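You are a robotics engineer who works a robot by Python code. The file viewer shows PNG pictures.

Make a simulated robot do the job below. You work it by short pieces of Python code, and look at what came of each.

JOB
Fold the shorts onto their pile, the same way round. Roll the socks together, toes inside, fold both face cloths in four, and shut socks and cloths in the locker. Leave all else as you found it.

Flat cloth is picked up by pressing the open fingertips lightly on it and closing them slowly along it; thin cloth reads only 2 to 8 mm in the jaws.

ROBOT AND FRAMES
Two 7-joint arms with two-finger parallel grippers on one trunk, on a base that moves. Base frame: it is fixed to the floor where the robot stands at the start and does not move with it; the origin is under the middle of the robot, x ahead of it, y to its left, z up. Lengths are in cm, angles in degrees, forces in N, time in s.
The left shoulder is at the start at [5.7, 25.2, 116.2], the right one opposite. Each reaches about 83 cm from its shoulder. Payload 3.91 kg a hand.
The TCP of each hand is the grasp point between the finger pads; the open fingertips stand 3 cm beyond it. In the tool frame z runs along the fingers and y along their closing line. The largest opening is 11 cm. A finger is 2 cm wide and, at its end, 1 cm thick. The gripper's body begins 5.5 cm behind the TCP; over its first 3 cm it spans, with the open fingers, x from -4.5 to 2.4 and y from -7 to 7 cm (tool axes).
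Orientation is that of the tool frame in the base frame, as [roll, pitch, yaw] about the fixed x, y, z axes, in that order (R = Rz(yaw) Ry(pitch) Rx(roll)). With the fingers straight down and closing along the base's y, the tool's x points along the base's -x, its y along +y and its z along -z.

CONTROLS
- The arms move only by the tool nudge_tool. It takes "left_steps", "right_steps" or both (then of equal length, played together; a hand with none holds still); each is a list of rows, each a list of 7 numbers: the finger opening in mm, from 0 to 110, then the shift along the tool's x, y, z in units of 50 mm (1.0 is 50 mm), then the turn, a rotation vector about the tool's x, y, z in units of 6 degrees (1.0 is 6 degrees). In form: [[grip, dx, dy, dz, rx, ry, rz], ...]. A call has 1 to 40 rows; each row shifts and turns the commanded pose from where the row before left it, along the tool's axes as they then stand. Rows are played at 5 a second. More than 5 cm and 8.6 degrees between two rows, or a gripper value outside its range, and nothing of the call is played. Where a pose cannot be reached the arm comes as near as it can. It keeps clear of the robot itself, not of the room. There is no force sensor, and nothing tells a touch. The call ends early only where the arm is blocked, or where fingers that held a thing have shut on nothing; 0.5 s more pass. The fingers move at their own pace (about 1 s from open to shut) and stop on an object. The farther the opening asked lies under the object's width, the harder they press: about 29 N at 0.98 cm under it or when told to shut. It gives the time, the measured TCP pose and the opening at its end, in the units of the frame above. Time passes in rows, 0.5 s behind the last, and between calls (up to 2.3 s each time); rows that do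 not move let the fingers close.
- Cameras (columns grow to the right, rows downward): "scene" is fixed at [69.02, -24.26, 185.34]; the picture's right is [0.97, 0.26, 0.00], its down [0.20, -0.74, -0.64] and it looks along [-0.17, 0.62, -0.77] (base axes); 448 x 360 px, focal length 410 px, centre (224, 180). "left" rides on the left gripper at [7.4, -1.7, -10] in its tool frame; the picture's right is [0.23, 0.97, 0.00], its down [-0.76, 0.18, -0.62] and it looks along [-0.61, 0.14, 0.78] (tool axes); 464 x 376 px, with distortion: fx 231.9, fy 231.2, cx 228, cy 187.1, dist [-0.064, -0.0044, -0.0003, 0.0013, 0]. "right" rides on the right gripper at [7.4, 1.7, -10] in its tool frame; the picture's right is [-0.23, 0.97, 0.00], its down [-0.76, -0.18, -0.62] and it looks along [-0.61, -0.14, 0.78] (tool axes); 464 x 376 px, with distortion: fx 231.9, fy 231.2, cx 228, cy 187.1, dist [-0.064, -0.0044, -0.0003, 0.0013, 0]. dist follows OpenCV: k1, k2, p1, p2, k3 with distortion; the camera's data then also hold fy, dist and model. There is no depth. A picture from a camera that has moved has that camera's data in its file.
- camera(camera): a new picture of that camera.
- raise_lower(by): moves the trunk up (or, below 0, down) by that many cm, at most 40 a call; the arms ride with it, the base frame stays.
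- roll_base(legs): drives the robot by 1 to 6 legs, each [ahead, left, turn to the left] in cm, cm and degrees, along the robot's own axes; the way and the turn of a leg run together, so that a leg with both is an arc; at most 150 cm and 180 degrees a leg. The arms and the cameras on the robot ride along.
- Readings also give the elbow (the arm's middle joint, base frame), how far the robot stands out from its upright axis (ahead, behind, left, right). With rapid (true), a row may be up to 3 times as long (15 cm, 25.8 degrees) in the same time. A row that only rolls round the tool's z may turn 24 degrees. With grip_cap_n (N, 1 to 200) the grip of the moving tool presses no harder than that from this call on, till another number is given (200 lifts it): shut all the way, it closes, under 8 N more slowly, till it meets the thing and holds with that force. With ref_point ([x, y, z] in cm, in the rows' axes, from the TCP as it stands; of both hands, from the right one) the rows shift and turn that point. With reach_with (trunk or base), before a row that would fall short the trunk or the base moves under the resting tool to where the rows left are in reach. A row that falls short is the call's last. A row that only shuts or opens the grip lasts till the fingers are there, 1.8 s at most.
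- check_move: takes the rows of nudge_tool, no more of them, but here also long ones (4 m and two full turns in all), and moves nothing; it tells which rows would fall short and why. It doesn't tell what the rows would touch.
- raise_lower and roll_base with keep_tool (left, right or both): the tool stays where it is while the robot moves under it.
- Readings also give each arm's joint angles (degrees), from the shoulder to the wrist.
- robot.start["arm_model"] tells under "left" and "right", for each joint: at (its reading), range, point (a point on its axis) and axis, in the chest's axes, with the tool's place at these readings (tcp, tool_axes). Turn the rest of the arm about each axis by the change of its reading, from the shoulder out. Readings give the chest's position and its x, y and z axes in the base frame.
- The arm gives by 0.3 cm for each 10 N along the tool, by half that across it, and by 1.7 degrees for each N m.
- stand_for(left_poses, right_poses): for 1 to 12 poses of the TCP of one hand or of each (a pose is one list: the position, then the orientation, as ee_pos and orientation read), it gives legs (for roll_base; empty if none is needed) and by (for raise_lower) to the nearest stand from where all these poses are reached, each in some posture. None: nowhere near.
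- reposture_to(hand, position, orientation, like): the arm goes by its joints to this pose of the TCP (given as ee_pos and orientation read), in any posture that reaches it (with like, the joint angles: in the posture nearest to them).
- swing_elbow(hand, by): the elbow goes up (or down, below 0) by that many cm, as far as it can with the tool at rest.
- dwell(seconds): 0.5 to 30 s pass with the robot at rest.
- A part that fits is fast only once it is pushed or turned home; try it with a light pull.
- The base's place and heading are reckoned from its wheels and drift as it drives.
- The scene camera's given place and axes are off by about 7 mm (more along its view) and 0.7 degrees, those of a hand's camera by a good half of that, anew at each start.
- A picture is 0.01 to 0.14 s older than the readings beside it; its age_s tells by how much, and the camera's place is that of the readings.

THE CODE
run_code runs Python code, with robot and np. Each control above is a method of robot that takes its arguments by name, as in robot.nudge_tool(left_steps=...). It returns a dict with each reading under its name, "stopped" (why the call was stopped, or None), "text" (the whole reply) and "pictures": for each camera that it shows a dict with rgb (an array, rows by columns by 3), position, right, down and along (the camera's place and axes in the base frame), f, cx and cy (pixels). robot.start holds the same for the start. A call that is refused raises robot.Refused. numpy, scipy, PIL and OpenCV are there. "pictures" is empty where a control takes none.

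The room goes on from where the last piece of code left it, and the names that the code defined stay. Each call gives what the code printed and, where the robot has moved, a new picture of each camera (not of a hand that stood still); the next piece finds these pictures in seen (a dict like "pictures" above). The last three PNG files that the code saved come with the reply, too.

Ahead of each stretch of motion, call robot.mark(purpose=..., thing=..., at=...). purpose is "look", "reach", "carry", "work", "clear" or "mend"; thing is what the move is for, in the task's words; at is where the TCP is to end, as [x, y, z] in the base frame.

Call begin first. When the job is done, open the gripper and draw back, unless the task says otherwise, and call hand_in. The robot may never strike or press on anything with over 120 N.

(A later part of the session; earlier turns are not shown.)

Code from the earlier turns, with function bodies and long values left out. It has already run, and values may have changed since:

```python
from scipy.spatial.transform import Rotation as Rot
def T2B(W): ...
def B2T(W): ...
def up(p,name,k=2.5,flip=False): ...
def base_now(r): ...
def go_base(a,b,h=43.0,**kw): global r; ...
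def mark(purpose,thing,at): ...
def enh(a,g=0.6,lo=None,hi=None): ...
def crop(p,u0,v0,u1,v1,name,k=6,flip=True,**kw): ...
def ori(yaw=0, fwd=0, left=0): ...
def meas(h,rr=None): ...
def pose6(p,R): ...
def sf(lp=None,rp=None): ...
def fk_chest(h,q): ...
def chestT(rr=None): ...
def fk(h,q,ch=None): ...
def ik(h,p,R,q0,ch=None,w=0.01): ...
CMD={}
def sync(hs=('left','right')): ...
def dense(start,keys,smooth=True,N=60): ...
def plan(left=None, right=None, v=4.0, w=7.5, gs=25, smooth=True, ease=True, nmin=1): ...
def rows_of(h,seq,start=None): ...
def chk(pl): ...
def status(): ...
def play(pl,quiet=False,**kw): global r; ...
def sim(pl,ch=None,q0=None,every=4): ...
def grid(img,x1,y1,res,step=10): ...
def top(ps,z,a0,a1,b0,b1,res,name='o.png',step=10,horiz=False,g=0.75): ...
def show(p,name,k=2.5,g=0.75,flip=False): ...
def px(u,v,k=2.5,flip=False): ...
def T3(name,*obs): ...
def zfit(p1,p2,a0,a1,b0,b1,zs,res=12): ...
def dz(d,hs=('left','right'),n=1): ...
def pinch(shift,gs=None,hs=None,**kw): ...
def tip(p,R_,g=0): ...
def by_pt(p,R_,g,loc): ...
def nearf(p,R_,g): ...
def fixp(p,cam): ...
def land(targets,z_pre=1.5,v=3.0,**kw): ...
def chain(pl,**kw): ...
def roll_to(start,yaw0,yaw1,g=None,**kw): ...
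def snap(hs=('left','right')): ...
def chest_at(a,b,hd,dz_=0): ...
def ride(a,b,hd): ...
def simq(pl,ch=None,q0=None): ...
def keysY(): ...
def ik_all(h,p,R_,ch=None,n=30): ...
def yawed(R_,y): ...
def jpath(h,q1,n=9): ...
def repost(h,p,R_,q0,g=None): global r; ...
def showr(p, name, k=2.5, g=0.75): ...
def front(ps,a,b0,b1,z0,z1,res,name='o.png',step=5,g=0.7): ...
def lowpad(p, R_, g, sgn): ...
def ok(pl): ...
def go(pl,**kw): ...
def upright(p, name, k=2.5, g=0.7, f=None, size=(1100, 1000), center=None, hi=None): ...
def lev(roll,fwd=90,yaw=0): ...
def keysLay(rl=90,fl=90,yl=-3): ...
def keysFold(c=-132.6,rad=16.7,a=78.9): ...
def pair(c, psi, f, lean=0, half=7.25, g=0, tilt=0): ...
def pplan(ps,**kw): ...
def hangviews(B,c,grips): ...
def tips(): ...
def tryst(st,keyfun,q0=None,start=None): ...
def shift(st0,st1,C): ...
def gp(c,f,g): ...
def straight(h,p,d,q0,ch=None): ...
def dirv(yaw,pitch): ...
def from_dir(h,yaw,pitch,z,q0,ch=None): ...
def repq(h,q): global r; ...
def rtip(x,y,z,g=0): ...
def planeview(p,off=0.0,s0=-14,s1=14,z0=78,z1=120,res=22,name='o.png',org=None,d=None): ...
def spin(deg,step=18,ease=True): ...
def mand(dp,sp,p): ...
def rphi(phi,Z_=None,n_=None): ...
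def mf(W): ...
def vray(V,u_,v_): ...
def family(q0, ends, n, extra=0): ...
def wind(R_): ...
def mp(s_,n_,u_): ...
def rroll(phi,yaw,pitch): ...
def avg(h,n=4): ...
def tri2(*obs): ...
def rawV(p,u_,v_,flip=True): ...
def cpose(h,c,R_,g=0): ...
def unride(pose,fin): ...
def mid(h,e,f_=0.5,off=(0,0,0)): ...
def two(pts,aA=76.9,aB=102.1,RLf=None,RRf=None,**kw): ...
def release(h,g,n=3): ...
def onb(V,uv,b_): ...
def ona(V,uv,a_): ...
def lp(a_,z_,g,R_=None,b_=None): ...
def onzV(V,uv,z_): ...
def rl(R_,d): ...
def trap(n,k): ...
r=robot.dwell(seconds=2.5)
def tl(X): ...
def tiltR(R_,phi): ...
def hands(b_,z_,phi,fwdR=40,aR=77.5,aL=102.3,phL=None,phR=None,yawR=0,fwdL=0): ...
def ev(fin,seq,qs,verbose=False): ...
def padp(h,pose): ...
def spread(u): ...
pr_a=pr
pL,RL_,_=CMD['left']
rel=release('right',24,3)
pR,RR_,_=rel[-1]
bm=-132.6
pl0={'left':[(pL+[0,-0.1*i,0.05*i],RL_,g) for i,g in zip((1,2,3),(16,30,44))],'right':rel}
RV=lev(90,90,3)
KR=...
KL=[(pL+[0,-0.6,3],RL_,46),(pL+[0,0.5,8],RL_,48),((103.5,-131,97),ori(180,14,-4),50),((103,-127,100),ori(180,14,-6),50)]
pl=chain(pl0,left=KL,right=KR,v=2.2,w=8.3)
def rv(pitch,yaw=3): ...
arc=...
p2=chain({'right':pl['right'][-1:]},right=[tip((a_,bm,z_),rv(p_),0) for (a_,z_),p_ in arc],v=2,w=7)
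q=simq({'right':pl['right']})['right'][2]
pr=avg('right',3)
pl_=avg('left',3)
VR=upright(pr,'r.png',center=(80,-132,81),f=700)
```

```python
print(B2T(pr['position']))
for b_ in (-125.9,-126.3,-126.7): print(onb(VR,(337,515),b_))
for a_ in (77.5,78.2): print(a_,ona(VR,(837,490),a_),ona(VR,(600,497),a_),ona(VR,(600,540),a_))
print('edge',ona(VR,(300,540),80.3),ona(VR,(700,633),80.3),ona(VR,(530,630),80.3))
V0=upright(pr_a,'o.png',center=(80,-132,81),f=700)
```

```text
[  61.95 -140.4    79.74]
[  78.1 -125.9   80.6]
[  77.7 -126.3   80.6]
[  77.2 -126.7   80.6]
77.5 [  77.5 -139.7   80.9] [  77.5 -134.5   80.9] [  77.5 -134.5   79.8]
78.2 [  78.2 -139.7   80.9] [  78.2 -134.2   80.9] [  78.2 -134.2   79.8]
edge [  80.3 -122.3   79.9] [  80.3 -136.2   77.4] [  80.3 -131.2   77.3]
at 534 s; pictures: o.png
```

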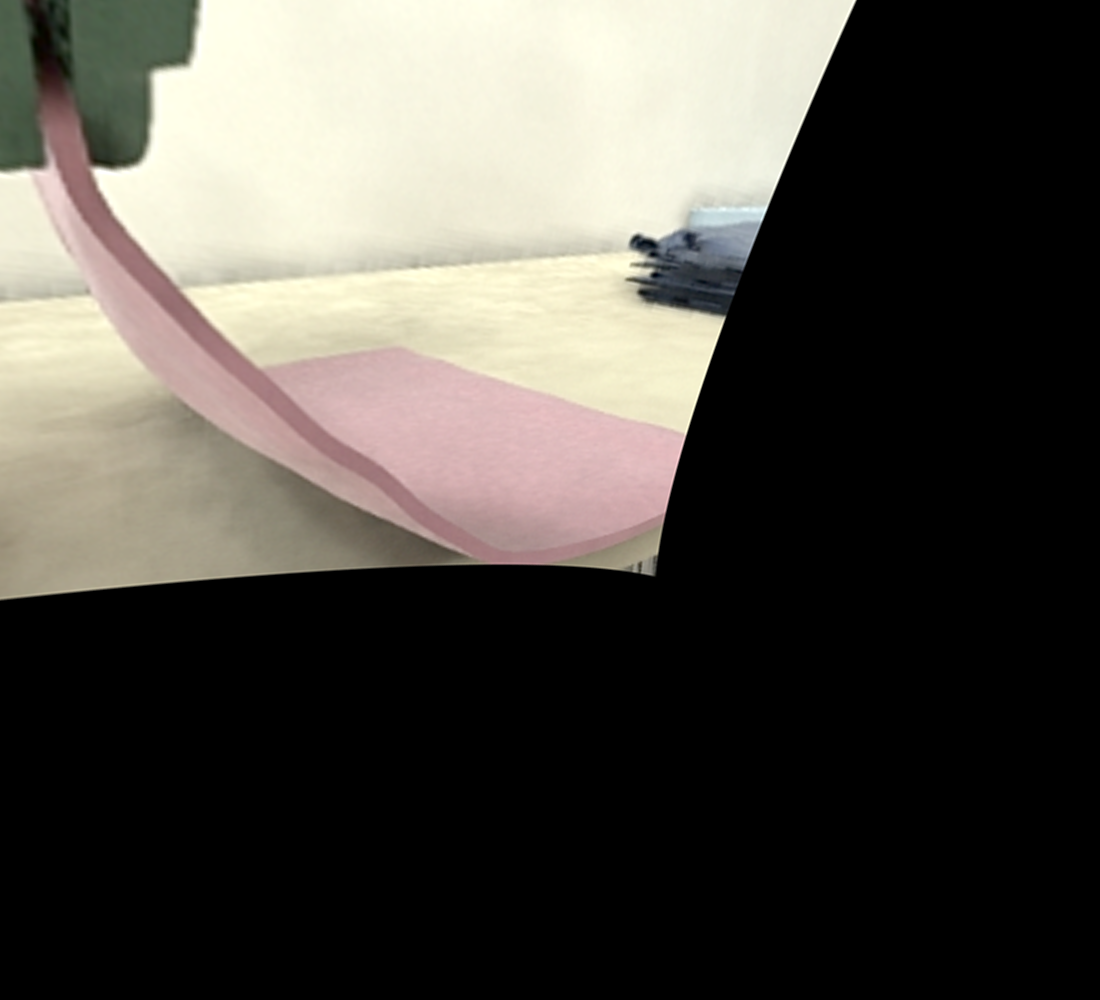

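```python
bm=-133.1
e=tip((79.75,bm,80.45),RV,30)
mark('reach','pink face cloth (near end, both layers)',e[0])
go(plan(right=[tip((77.0,bm,80.5),RV,36),e],v=1.5))
pr=avg('right',3); VR=upright(pr,'r.png',center=(80,-132,81),f=800)
```

```text
left at [ 102.98 -126.9    99.98] err [-0.02  0.1  -0.02] rot err 0.3 open 5.04 q [105.8, 33.3, -71.8, 75.7, 70.0, -89.7, -117.8] elb [ 82.28 -99.29 112.89]
right at [  76.76 -133.26   80.52] err [ 0.   -0.    0.07] rot err 0.2 open 2.97 q [34.7, 10.1, -66.5, 94.4, -77.0, -40.0, 0.8] elb [  34.83 -154.58   83.81]
t 535.1 chest [  37.59 -124.93  117.09] stopped None {"right joints allow a turn about the tool's z of": [170.0, -220.0]}
at 535 s; pictures: scene, right, r.png
```

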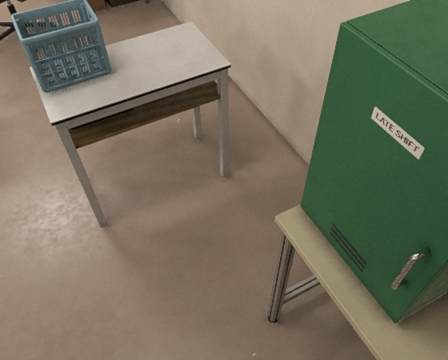

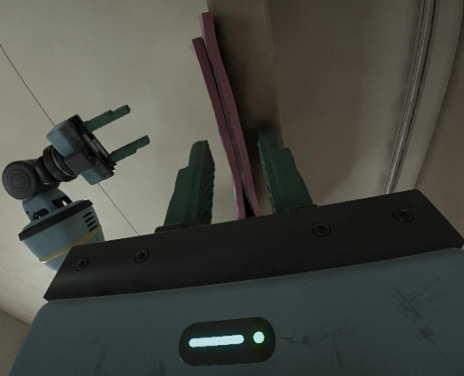

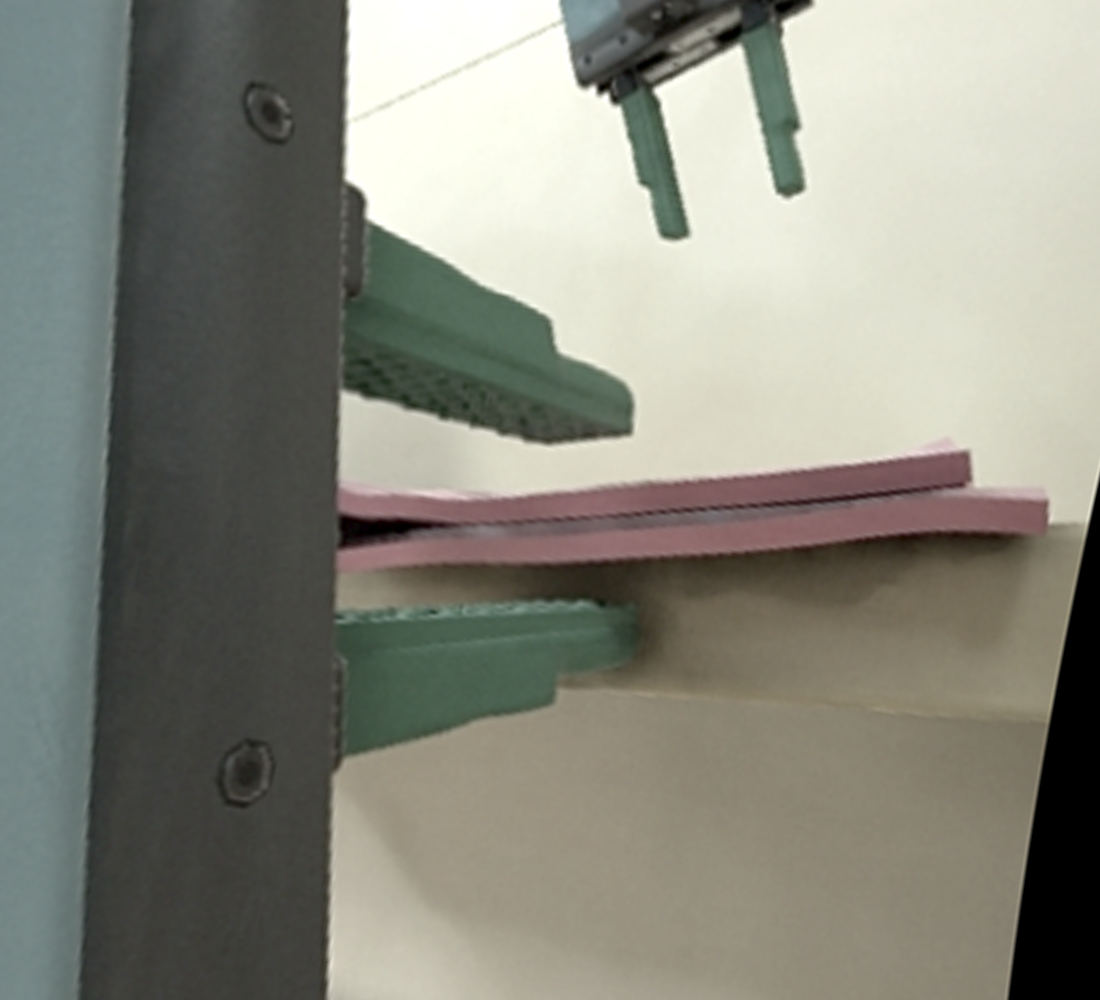

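```python
print([ona(VR,(970,465),a_) for a_ in (77.2,77.7,78.2)])
pinch({'right':(-0.1,0,0.05)},gs=[22,14,7,0])
KR=[tip((a_,b_,z_),rv(p_),0) for a_,b_,z_,p_ in [(76.2,-133.3,83.5,78),(74.8,-133.4,88,55),(74.5,-133.4,92.8,30)]]
KL=[((103,-122,101),ori(180,14,-9),50),((103,-117,101.5),ori(180,14,-12),50),((103,-113,102),ori(180,14,-15),50)]
pl=plan(left=KL,right=KR,v=1.8,w=6)
mark('work','pink face cloth (second fold)',KR[-1][0])
go(pl)
pr=avg('right',3); pl_=avg('left',3)
VR=upright(pr,'r.png',center=(80,-132,86),f=600)
top([pl_],80.6,70,112,-152,-112,20,step=2,horiz=True); show(pl_,'l.png')
```

```text
[array([  77.2, -139.8,   80.7]), array([  77.7, -139.7,   80.7]), array([  78.2, -139.7,   80.8])]
left at [ 102.98 -126.89   99.98] err [-0.02  0.11 -0.02] rot err 0.3 open 5.04 q [105.8, 33.3, -71.8, 75.7, 70.0, -89.7, -117.8] elb [ 82.28 -99.29 112.89]
right at [  76.66 -133.18   80.54] err [0.01 0.07 0.04] rot err 0.2 open 0.5 q [34.6, 10.1, -66.5, 94.6, -76.9, -40.1, 0.6] elb [  34.76 -154.52   83.8 ]
t 537.0 chest [  37.6  -124.93  117.09] stopped None {"right joints allow a turn about the tool's z of": [170.0, -220.0]}
left at [ 102.99 -112.9   101.96] err [-0.01  0.1  -0.04] rot err 0.2 open 5.04 q [101.2, 57.2, -65.1, 89.5, 80.4, -83.4, -127.1] elb [ 77.99 -86.   112.79]
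right at [  73.02 -133.5    95.45] err [ 0.02 -0.02  0.05] rot err 0.1 open 0.5 q [95.8, 9.6, -82.6, 119.6, 46.2, -96.3, -13.9] elb [  57.52 -163.69  106.01]
t 541.3 chest [  37.62 -124.91  116.99] stopped None {"left joints allow a turn about the tool's z of": [40.0, -300.0], "right joints allow a turn about the tool's z of": [210.0, -190.0]}
at 542 s; pictures: scene, right, left, r.png, o.png, l.png
```

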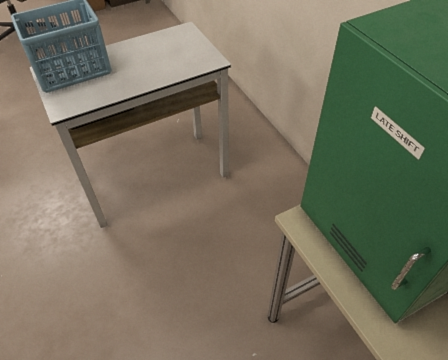

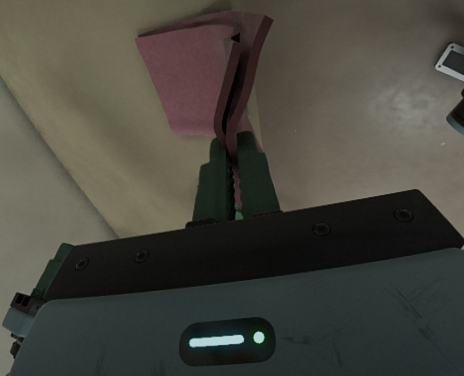

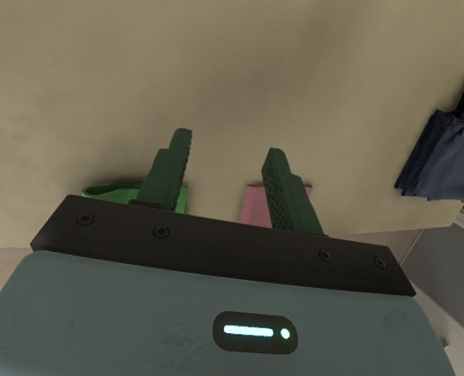

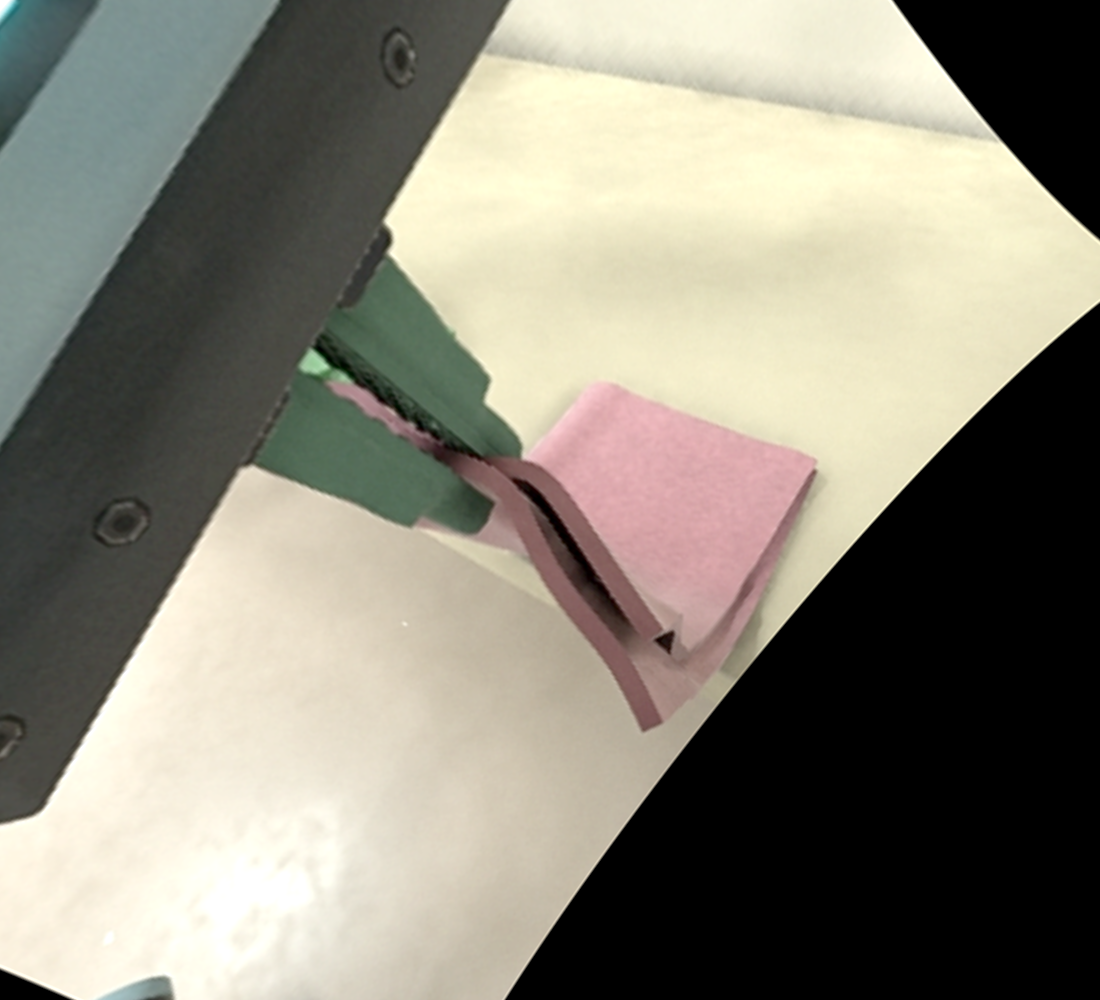

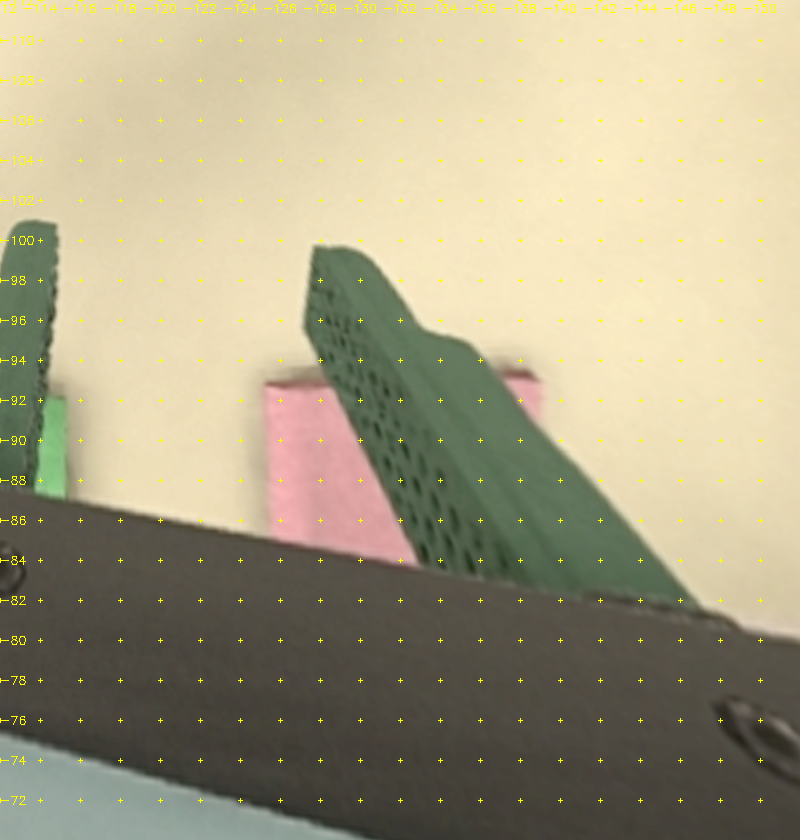

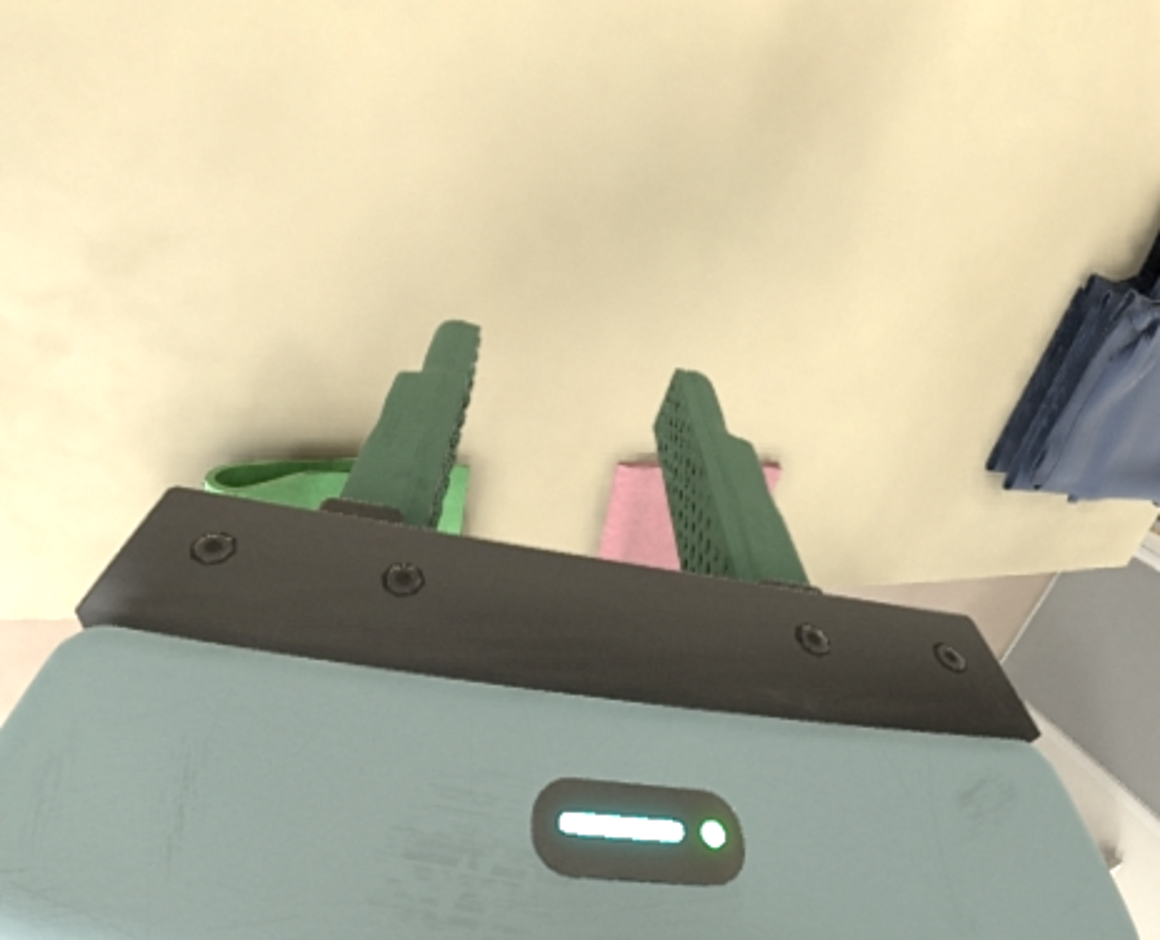

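```python
print('far corners',onzV(VR,(600,382),81.2),onzV(VR,(817,458),80.7),onzV(VR,(818,470),80.2),'edge',onzV(VR,(420,533),80),onzV(VR,(560,608),80),onzV(VR,(700,700),80))
def rv2(pitch,side=0,yaw=3): return tiltR(lev(90,pitch,yaw),side)
for endp,side in [(-8,0),(0,8),(4,10)]:
    KR=[tip((a_,b_,z_),rv2(p_,side*s_),0) for a_,b_,z_,p_,s_ in [(76,-133.3,93.6,26,0.1),(79.6,-133.1,92.9,20,0.3),(83.8,-132.9,89.4,endp+12,0.6),(87,-132.7,85.2,endp+3,0.9),(88.2,-132.6,82.6,endp,1)]]
    pl=plan(right=KR,v=1.8,w=6); print(endp,side); chk(pl); sim(pl,every=20)
```

```text
far corners [  93.  -126.6   81.2] [  94.6 -139.5   80.7] [  94.3 -139.8   80.2] edge [  78.8 -124.9   80. ] [  79.2 -133.1   80. ] [  79.  -140.2   80. ]
-8 0
13 rows: right hand would fall short: row 11, 12, 13 (row 11: the arm would meet the robot's body; short by 1.0 cm and 1.0 degrees; no clear posture reaches the last pose from here; it does with the base 10.0 cm ahead and 0.0 to the left; it does with the tool turned by [22.0, -21.0, 0.0] degrees about the base axes; with reach_with the robot looks for a place from which the rows are in reach)
right 0 [  73.68 -133.43   95.92] [ 97.   9. -81. 117.  49. -97. -15.] e 0.0 0.0 elb [  57.86 -163.36  106.42]
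right 12 [  88.62 -132.58   85.57] [101. -21. -90.  33.  82. -87. -62.] e 1.1 2.9 elb [  62.04 -146.71  109.28]
0 8
13 rows: every row is in reach
right 0 [  73.67 -133.45   95.91] [ 96.   9. -81. 118.  49. -96. -15.] e 0.0 0.0 elb [  57.79 -163.46  106.36]
right 12 [  88.2  -133.02   85.57] [ 94. -14. -76.  45.  70. -85. -59.] e 0.0 0.0 elb [  61.23 -150.6   106.12]
4 10
13 rows: every row is in reach
right 0 [  73.66 -133.45   95.9 ] [ 96.   9. -81. 118.  49. -96. -15.] e 0.0 0.0 elb [  57.78 -163.48  106.34]
right 12 [  87.99 -133.13   85.55] [ 93.  -9. -76.  54.  68. -82. -56.] e 0.0 0.0 elb [  60.62 -153.05  105.  ]
at 542 s; pictures: scene
```

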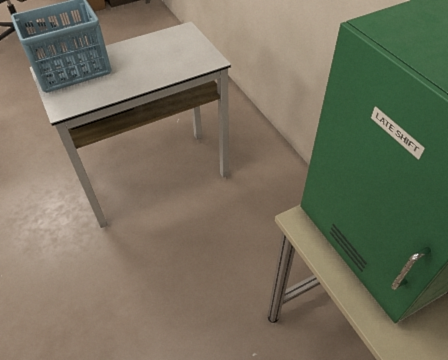

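```python
KR=[tip((a_,b_,z_),rv2(p_,8*s_),0) for a_,b_,z_,p_,s_ in [(74.2,-133.4,94.4,28,0.05),(76.3,-133.3,94.3,25,0.1),(79.8,-133.2,92.9,20,0.3),(83.9,-133.0,89.4,12,0.6),(87.1,-132.9,85.2,3,0.9),(88.3,-132.8,82.6,0,1)]]
pl=plan(right=KR,v=1.7,w=6)
mark('work','pink face cloth (second fold)',KR[-1][0])
go(pl)
pr=avg('right',3); pl_=avg('left',3)
VR=upright(pr,'r.png',center=(86,-133,82),f=700)
top([pl_,pr],80.8,70,102,-148,-116,22,step=2,horiz=True); VL=upright(pl_,'l.png',center=(88,-132,82),f=1400)
```

```text
left at [ 103.   -112.89  101.97] err [-0.    0.11 -0.03] rot err 0.2 open 5.04 q [101.3, 57.2, -65.1, 89.5, 80.4, -83.5, -127.1] elb [ 77.99 -86.   112.79]
right at [  88.32 -133.25   85.61] err [ 0.02 -0.03  0.04] rot err 0.4 open 0.5 q [94.2, -13.7, -75.3, 45.6, 69.1, -85.0, -59.3] elb [  61.17 -150.72  106.  ]
t 545.1 chest [  37.62 -124.92  116.99] stopped None {"right joints allow a turn about the tool's z of": [230.0, -110.0]}
at 545 s; pictures: scene, right, r.png, o.png, l.png
```

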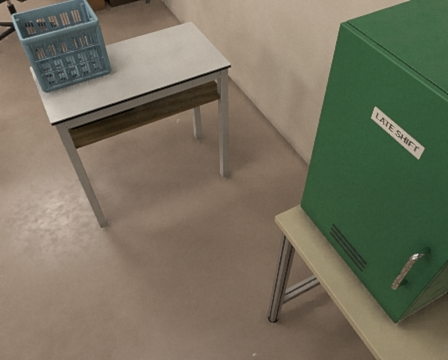

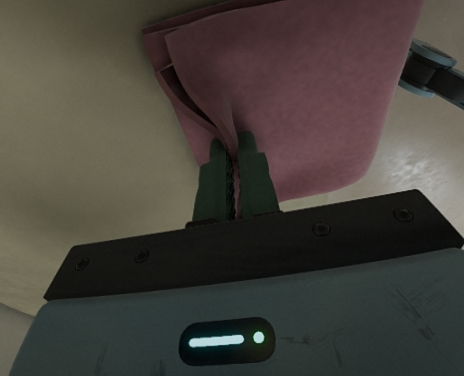

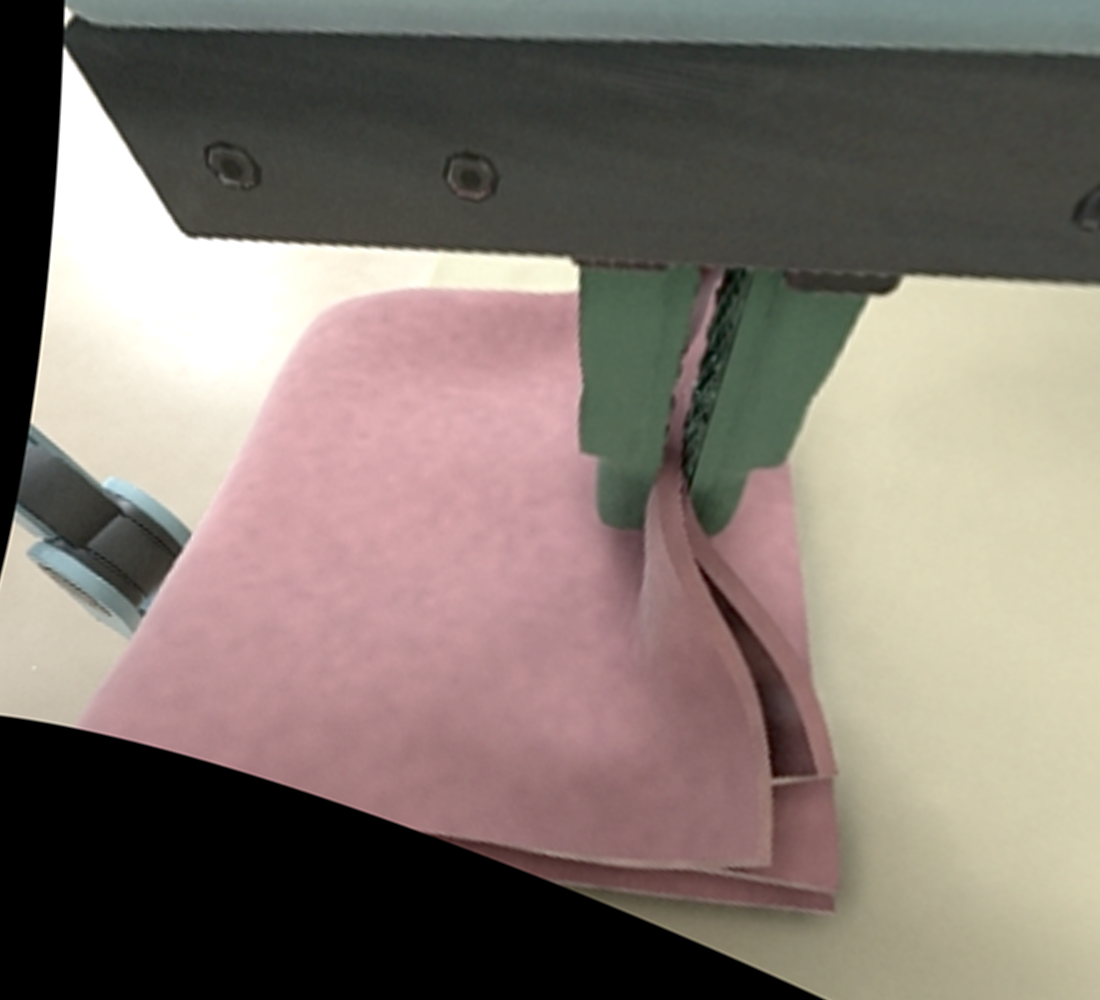

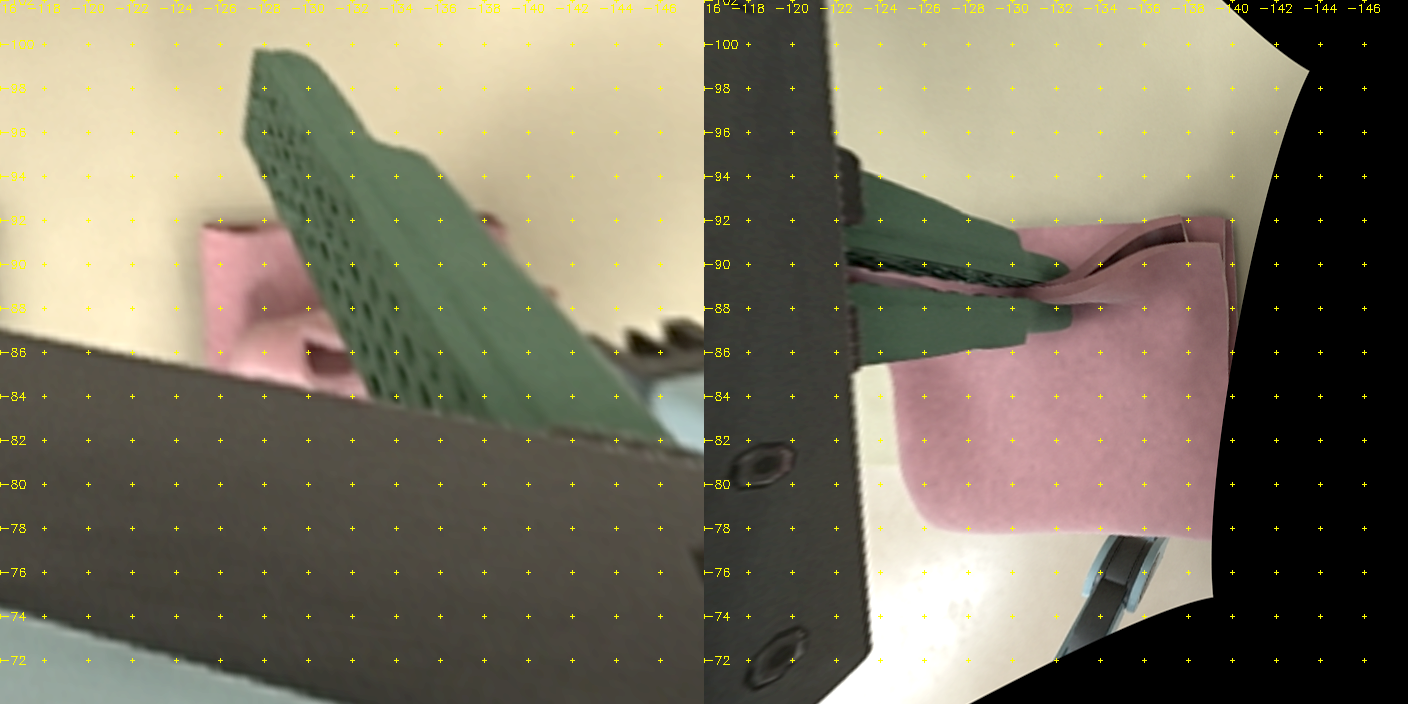

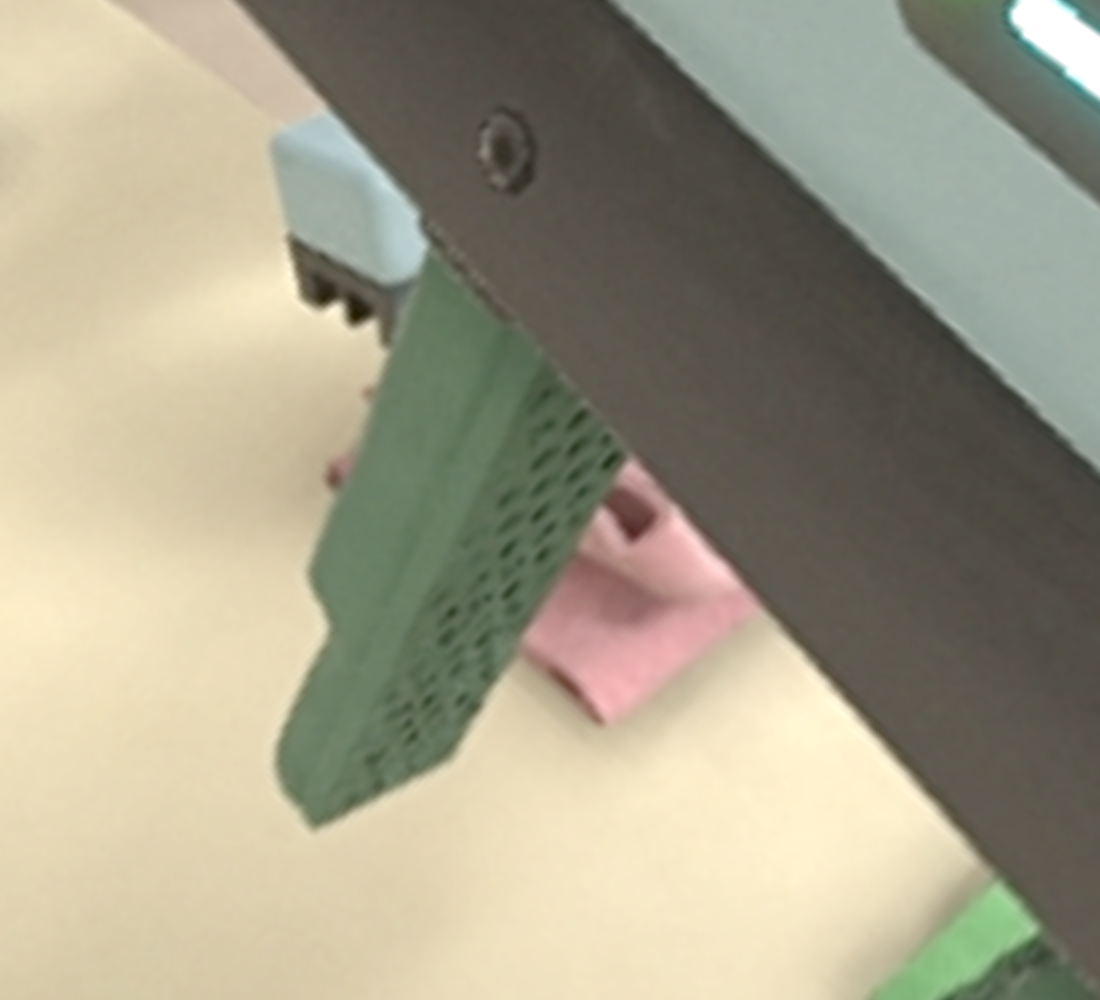

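```python
R_=CMD['right'][1]
pl={'right':[tip((88.3+da,-132.8,82.6+dz),R_,g) for da,dz,g in [(0.3,0,16),(0.8,0.1,34),(1.4,0.3,52),(1.8,0.8,62)]]}
pl=chain(pl,right=[tip((89.8,-132.8,86),rv2(4,7),60),tip((85.5,-132.8,91),rv2(18,4),50)],v=2.2,w=6)
mark('clear','pink face cloth (folded in four)',pl['right'][-1][0])
go(pl)
pr=avg('right',3); pl_=avg('left',3)
VR=upright(pr,'r.png',center=(86,-133,82),f=900)
top([pl_,pr],81.3,70,102,-148,-116,22,step=2,horiz=True)
```

```text
CHECK right hand would fall short: row 4 (row 4: the arm would meet the robot's body; short by 0.7 cm and 0.0 degrees; another posture of the arm reaches the last pose; with reach_with the robot looks for a place from which the rows are in reach)
Traceback (most recent call last):
  File "code209", line 5, in <module>
    go(pl)
    ~~^^^^
  File "code58", line 9, in go
    if not ok(pl): raise RuntimeError('not in reach')
                   ^^^^^^^^^^^^^^^^^^^^^^^^^^^^^^^^^^
RuntimeError: not in reach
at 545 s; pictures: scene
```

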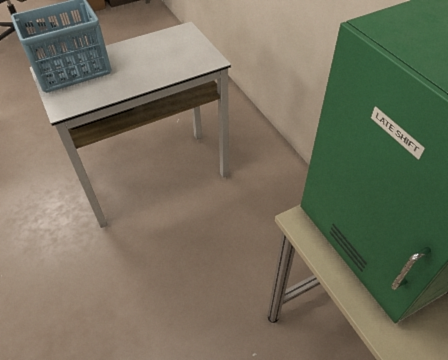

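```python
pl={'right':[tip((88.3+da,-132.8,82.6+dz),rv2(p_,8),g) for da,dz,p_,g in [(0.3,0,1,16),(0.8,0.15,3,34),(1.3,0.4,5,52),(1.6,0.9,6,62)]]}
pl=chain(pl,right=[tip((89.6,-132.8,86),rv2(9,7),60),tip((85.5,-132.8,91),rv2(20,4),50)],v=2.2,w=6)
mark('clear','pink face cloth (folded in four)',pl['right'][-1][0])
go(pl)
pr=avg('right',3); pl_=avg('left',3)
VR=upright(pr,'r.png',center=(86,-133,82),f=900)
top([pl_,pr],81.3,70,102,-148,-116,22,step=2,horiz=True)
```

```text
left at [ 103.   -112.88  101.96] err [-0.    0.12 -0.04] rot err 0.2 open 5.04 q [101.2, 57.2, -65.1, 89.5, 80.3, -83.4, -127.1] elb [ 78.02 -86.01 112.9 ]
right at [  84.47 -133.12   93.91] err [-0.   -0.07  0.1 ] rot err 0.2 open 5.04 q [97.2, 1.0, -77.7, 86.4, 57.5, -85.5, -34.1] elb [  59.77 -159.24  107.08]
t 547.6 chest [  37.62 -124.91  117.03] stopped None {"right joints allow a turn about the tool's z of": [200.0, -140.0]}
at 548 s; pictures: scene, right, r.png, o.png
```

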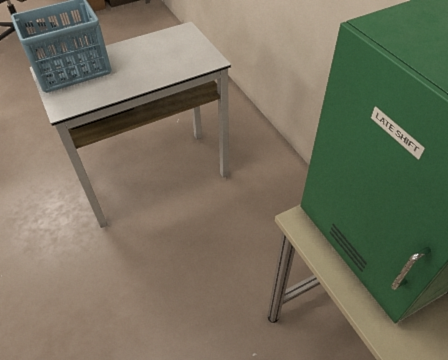

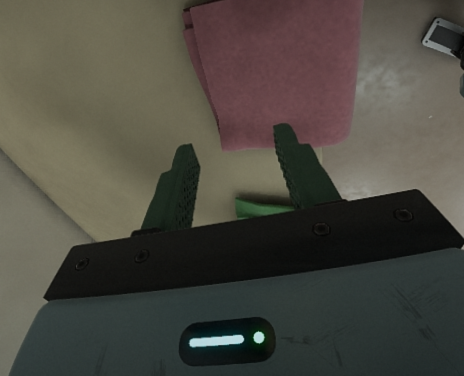

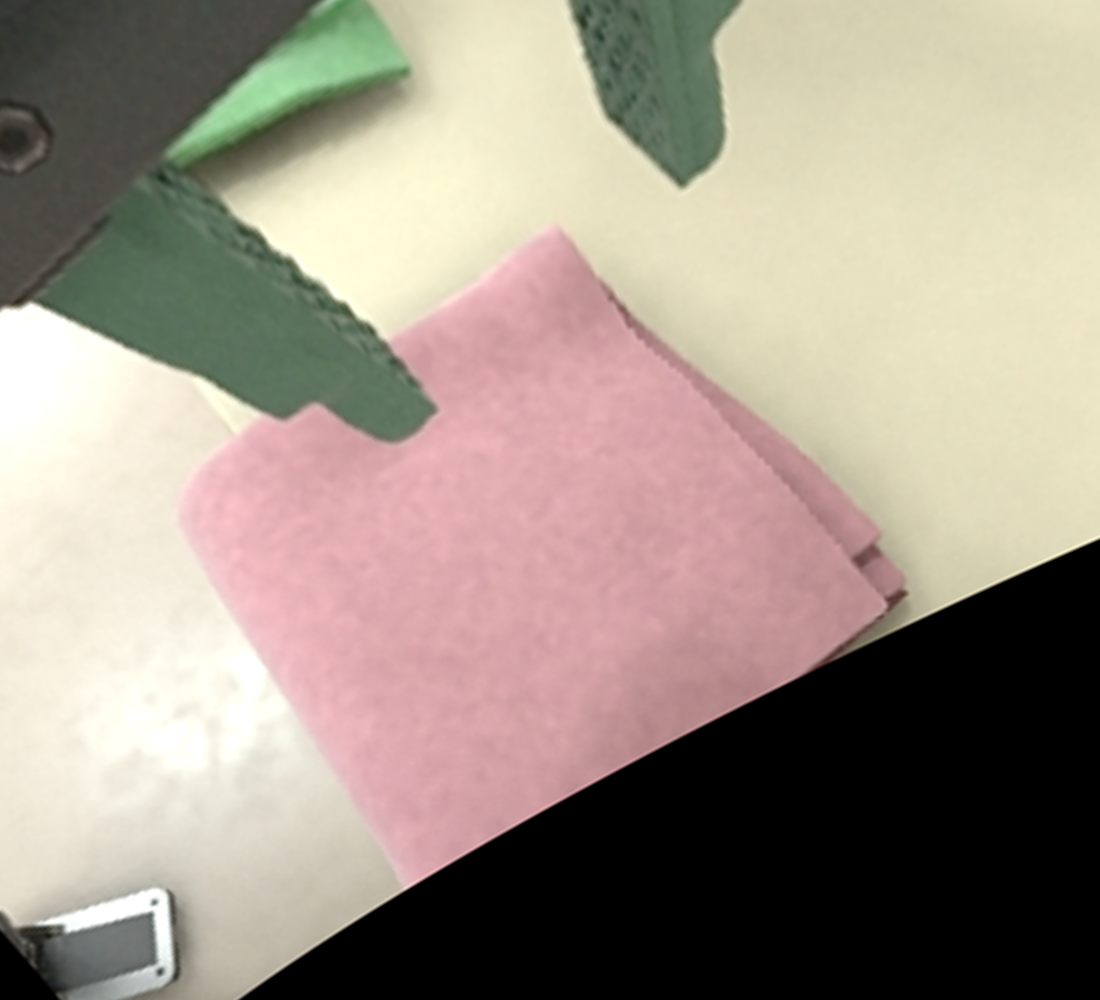

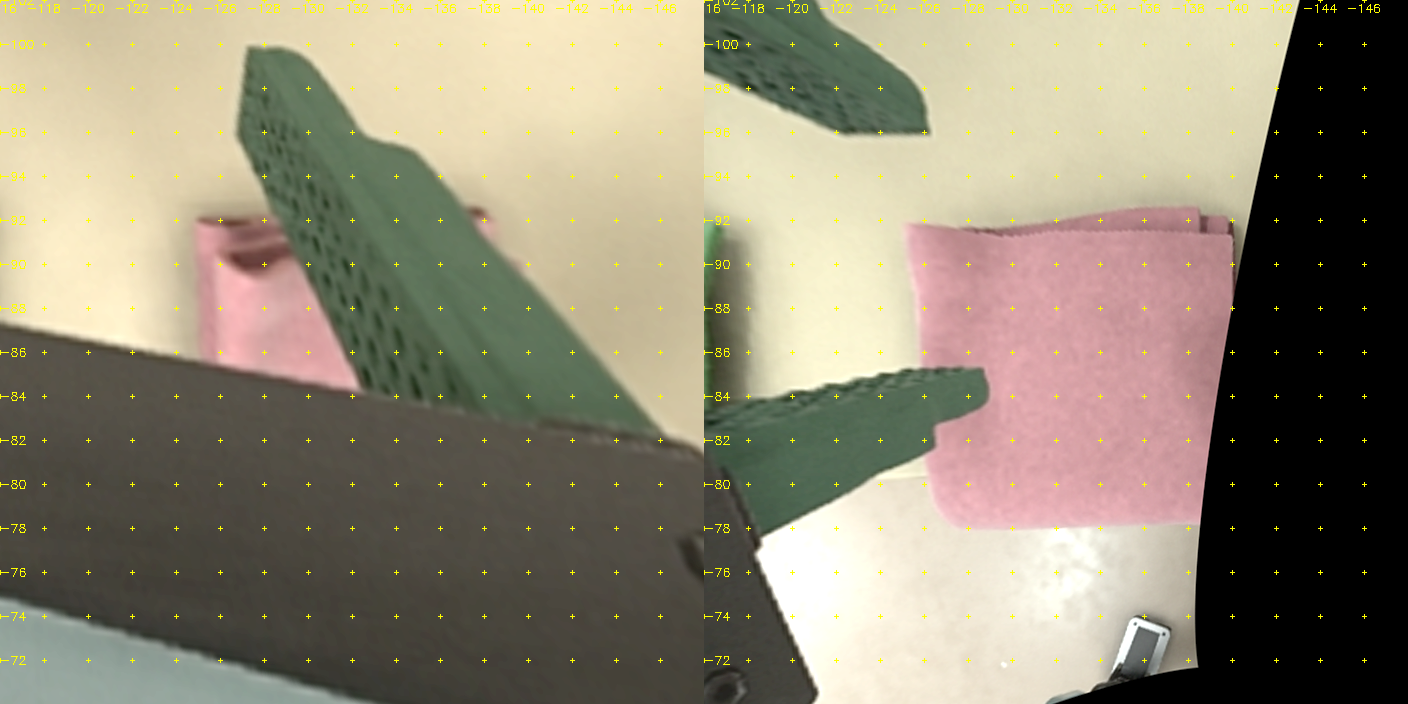

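```python
def relp(x,y,z,base=None):
    if base is None: a0,b0=B2T([*base_now(r)[:2],0])[:2]; h0=base_now(r)[2]-43
    else: a0,b0,h0=base
    return Rot.from_euler('z',h0,degrees=True).apply([x,y,z])+[a0,b0,0],h0
pT,h0=relp(45,28,107); print(pT,h0)
bm=-133.2; RV=lev(90,90,2)
KR=[tip((79,bm,89.5),rv2(42,0),50),tip((75.2,bm,84.5),rv2(72,0),50),tip((75,bm,81.0),RV,50)]
KL=[((98,-112,104),yawed(ori(180,38,0),-12),50),((91,-113.5,106),lev(180,68,-26),50),(pT,lev(180,87,h0-10),50)]
pl=plan(left=KL,right=KR,v=3,w=7.5)
chk(pl); sim(pl,every=4)
```

```text
[  86.53 -115.07  107.  ] -23.0
12 rows: left hand would fall short: row 10, 11, 12 (row 10: joint 4 at its end (1 is at the shoulder); short by 1.5 cm and 6.0 degrees; the last pose is in reach with the trunk moved by 5.0 cm; with reach_with the robot looks for a place from which the rows are in reach)
left 0 [ 102.36 -112.77  102.29] [ 101.   59.  -65.   94.   78.  -83. -126.] e 0.0 0.0 elb [ 77.61 -85.2  112.97]
left 4 [  96.97 -112.05  104.34] [  99.   69.  -68.  123.   52.  -78. -118.] e 0.0 0.0 elb [ 74.   -80.25 113.47]
left 8 [  90.64 -113.6   106.09] [  88.   81.  -71.  142.   17.  -58. -102.] e 0.6 0.6 elb [ 68.7  -75.45 113.71]
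left 11 [  86.53 -115.07  107.  ] [ 76.  84. -75. 142. -30. -47. -75.] e 2.7 4.6 elb [ 67.14 -74.48 112.83]
right 0 [  83.33 -133.1    93.76] [ 97.   3. -79.  92.  54. -85. -31.] e 0.0 0.0 elb [  59.34 -160.16  106.61]
right 4 [  76.12 -133.32   91.15] [ 89.  12. -91. 118.  20. -87. -12.] e 0.0 0.0 elb [  55.61 -164.09  102.19]
right 8 [  72.3  -133.35   85.1 ] [  78.   15. -110.  117.  -29.  -84.    5.] e 0.0 0.0 elb [  50.97 -164.48   96.05]
right 11 [  72.  -133.3   81. ] [  72.   12. -118.  102.  -53.  -85.   19.] e 0.0 0.0 elb [  49.47 -162.16   93.06]
at 548 s; pictures: scene
```

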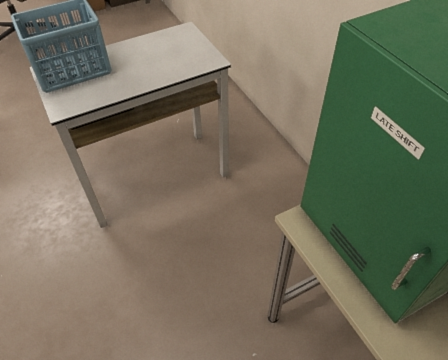

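```python
pT,h0=relp(52,27,102); print(pT)
KL=[((100,-113,102.5),yawed(ori(180,38,0),-12),50),((96,-115.5,102.5),lev(180,66,-24),50),(pT,lev(180,86,h0-10),50)]
pl=plan(left=KL,right=KR,v=3,w=7.5)
sim(pl,every=11)
mark('reach','pink face cloth (spine)',KR[-1][0])
go(pl)
pr=avg('right',3); VR=upright(pr,'r.png',center=(80,-132,81),f=800); VR0=VR
```

```text
[  92.58 -118.73  102.  ]
left 0 [ 102.59 -113.    102.09] [ 101.   58.  -66.   93.   78.  -82. -126.] e 0.0 0.0 elb [ 77.77 -85.48 112.89]
left 11 [  92.58 -118.73  102.  ] [ 73.  71. -72. 133. -24. -51. -85.] e 0.0 0.0 elb [ 70.98 -78.45 108.12]
right 0 [  83.35 -133.1    93.76] [ 97.   3. -79.  92.  54. -85. -31.] e 0.0 0.0 elb [  59.34 -160.15  106.62]
right 11 [  72.  -133.3   81. ] [  72.   12. -118.  102.  -53.  -85.   19.] e 0.0 0.0 elb [  49.46 -162.16   93.05]
left at [  92.6  -118.55  101.97] err [ 0.02  0.17 -0.03] rot err 0.1 open 5.04 q [72.4, 71.7, -71.3, 133.3, -24.1, -50.7, -84.5] elb [ 70.79 -78.32 108.2 ]
right at [  72.01 -133.33   81.09] err [ 0.01 -0.03  0.09] rot err 0.1 open 5.04 q [72.7, 12.0, -117.9, 102.3, -52.3, -85.2, 19.0] elb [  49.67 -162.12   93.3 ]
t 550.8 chest [  37.59 -124.93  117.06] stopped None {"left joints allow a turn about the tool's z of": [100.0, -360.0], "right joints allow a turn about the tool's z of": [170.0, -210.0]}
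at 551 s; pictures: scene, right, left, r.png
```

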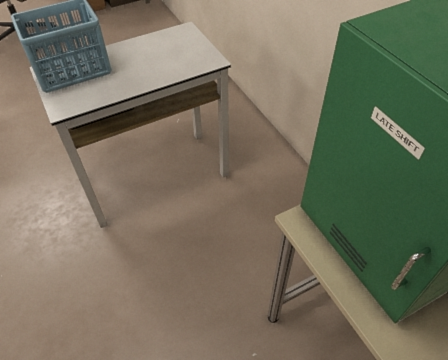

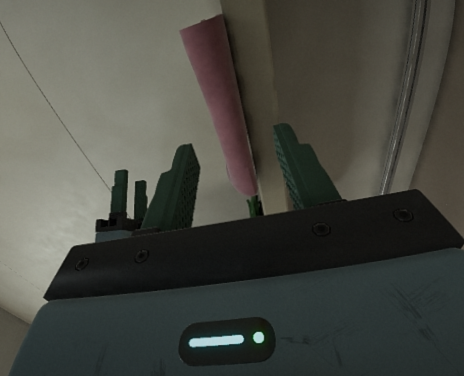

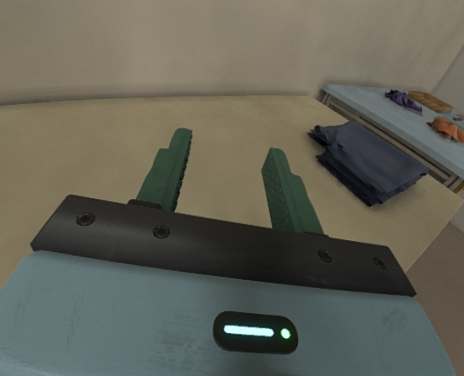

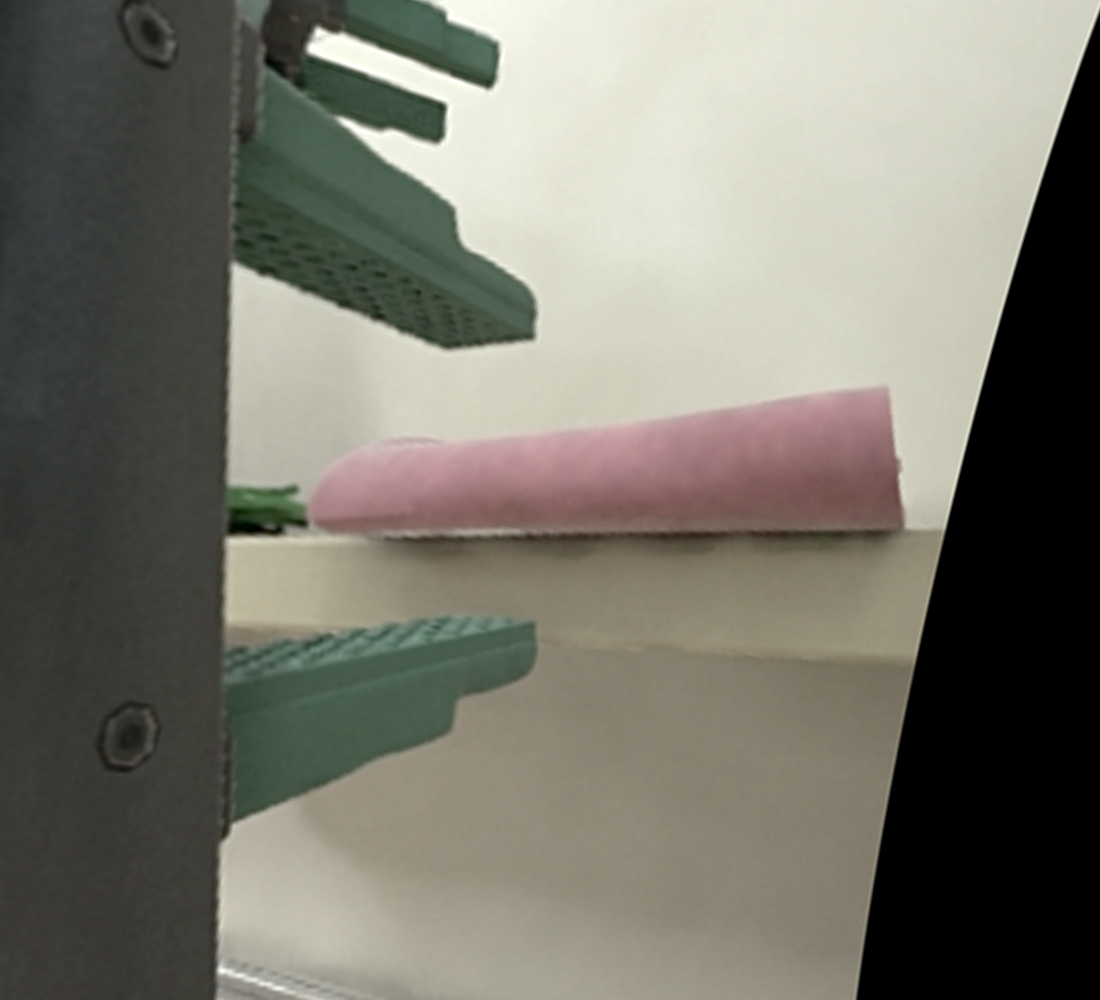

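```python
e=tip((79.85,bm,81.1),RV,42)
mark('reach','pink face cloth (spine)',e[0])
go(plan(right=[e],v=1.4),quiet=True)
pinch({'right':(0,0,-0.3)},gs=[32,24,16,8,0])
pr=avg('right',3); VR=upright(pr,'r.png',center=(80,-132,81),f=800)
```

```text
left at [  92.58 -118.56  101.98] err [ 0.    0.16 -0.02] rot err 0.1 open 5.04 q [72.4, 71.7, -71.3, 133.3, -24.0, -50.8, -84.5] elb [ 70.79 -78.32 108.2 ]
right at [  76.81 -133.38   80.89] err [-0.05 -0.08  0.09] rot err 0.3 open 0.98 q [75.0, 9.4, -115.3, 95.1, -48.9, -79.6, 21.8] elb [  51.26 -161.16   94.19]
t 554.9 chest [  37.57 -124.93  117.05] stopped None {"right joints allow a turn about the tool's z of": [170.0, -220.0]}
at 555 s; pictures: scene, right, r.png
```

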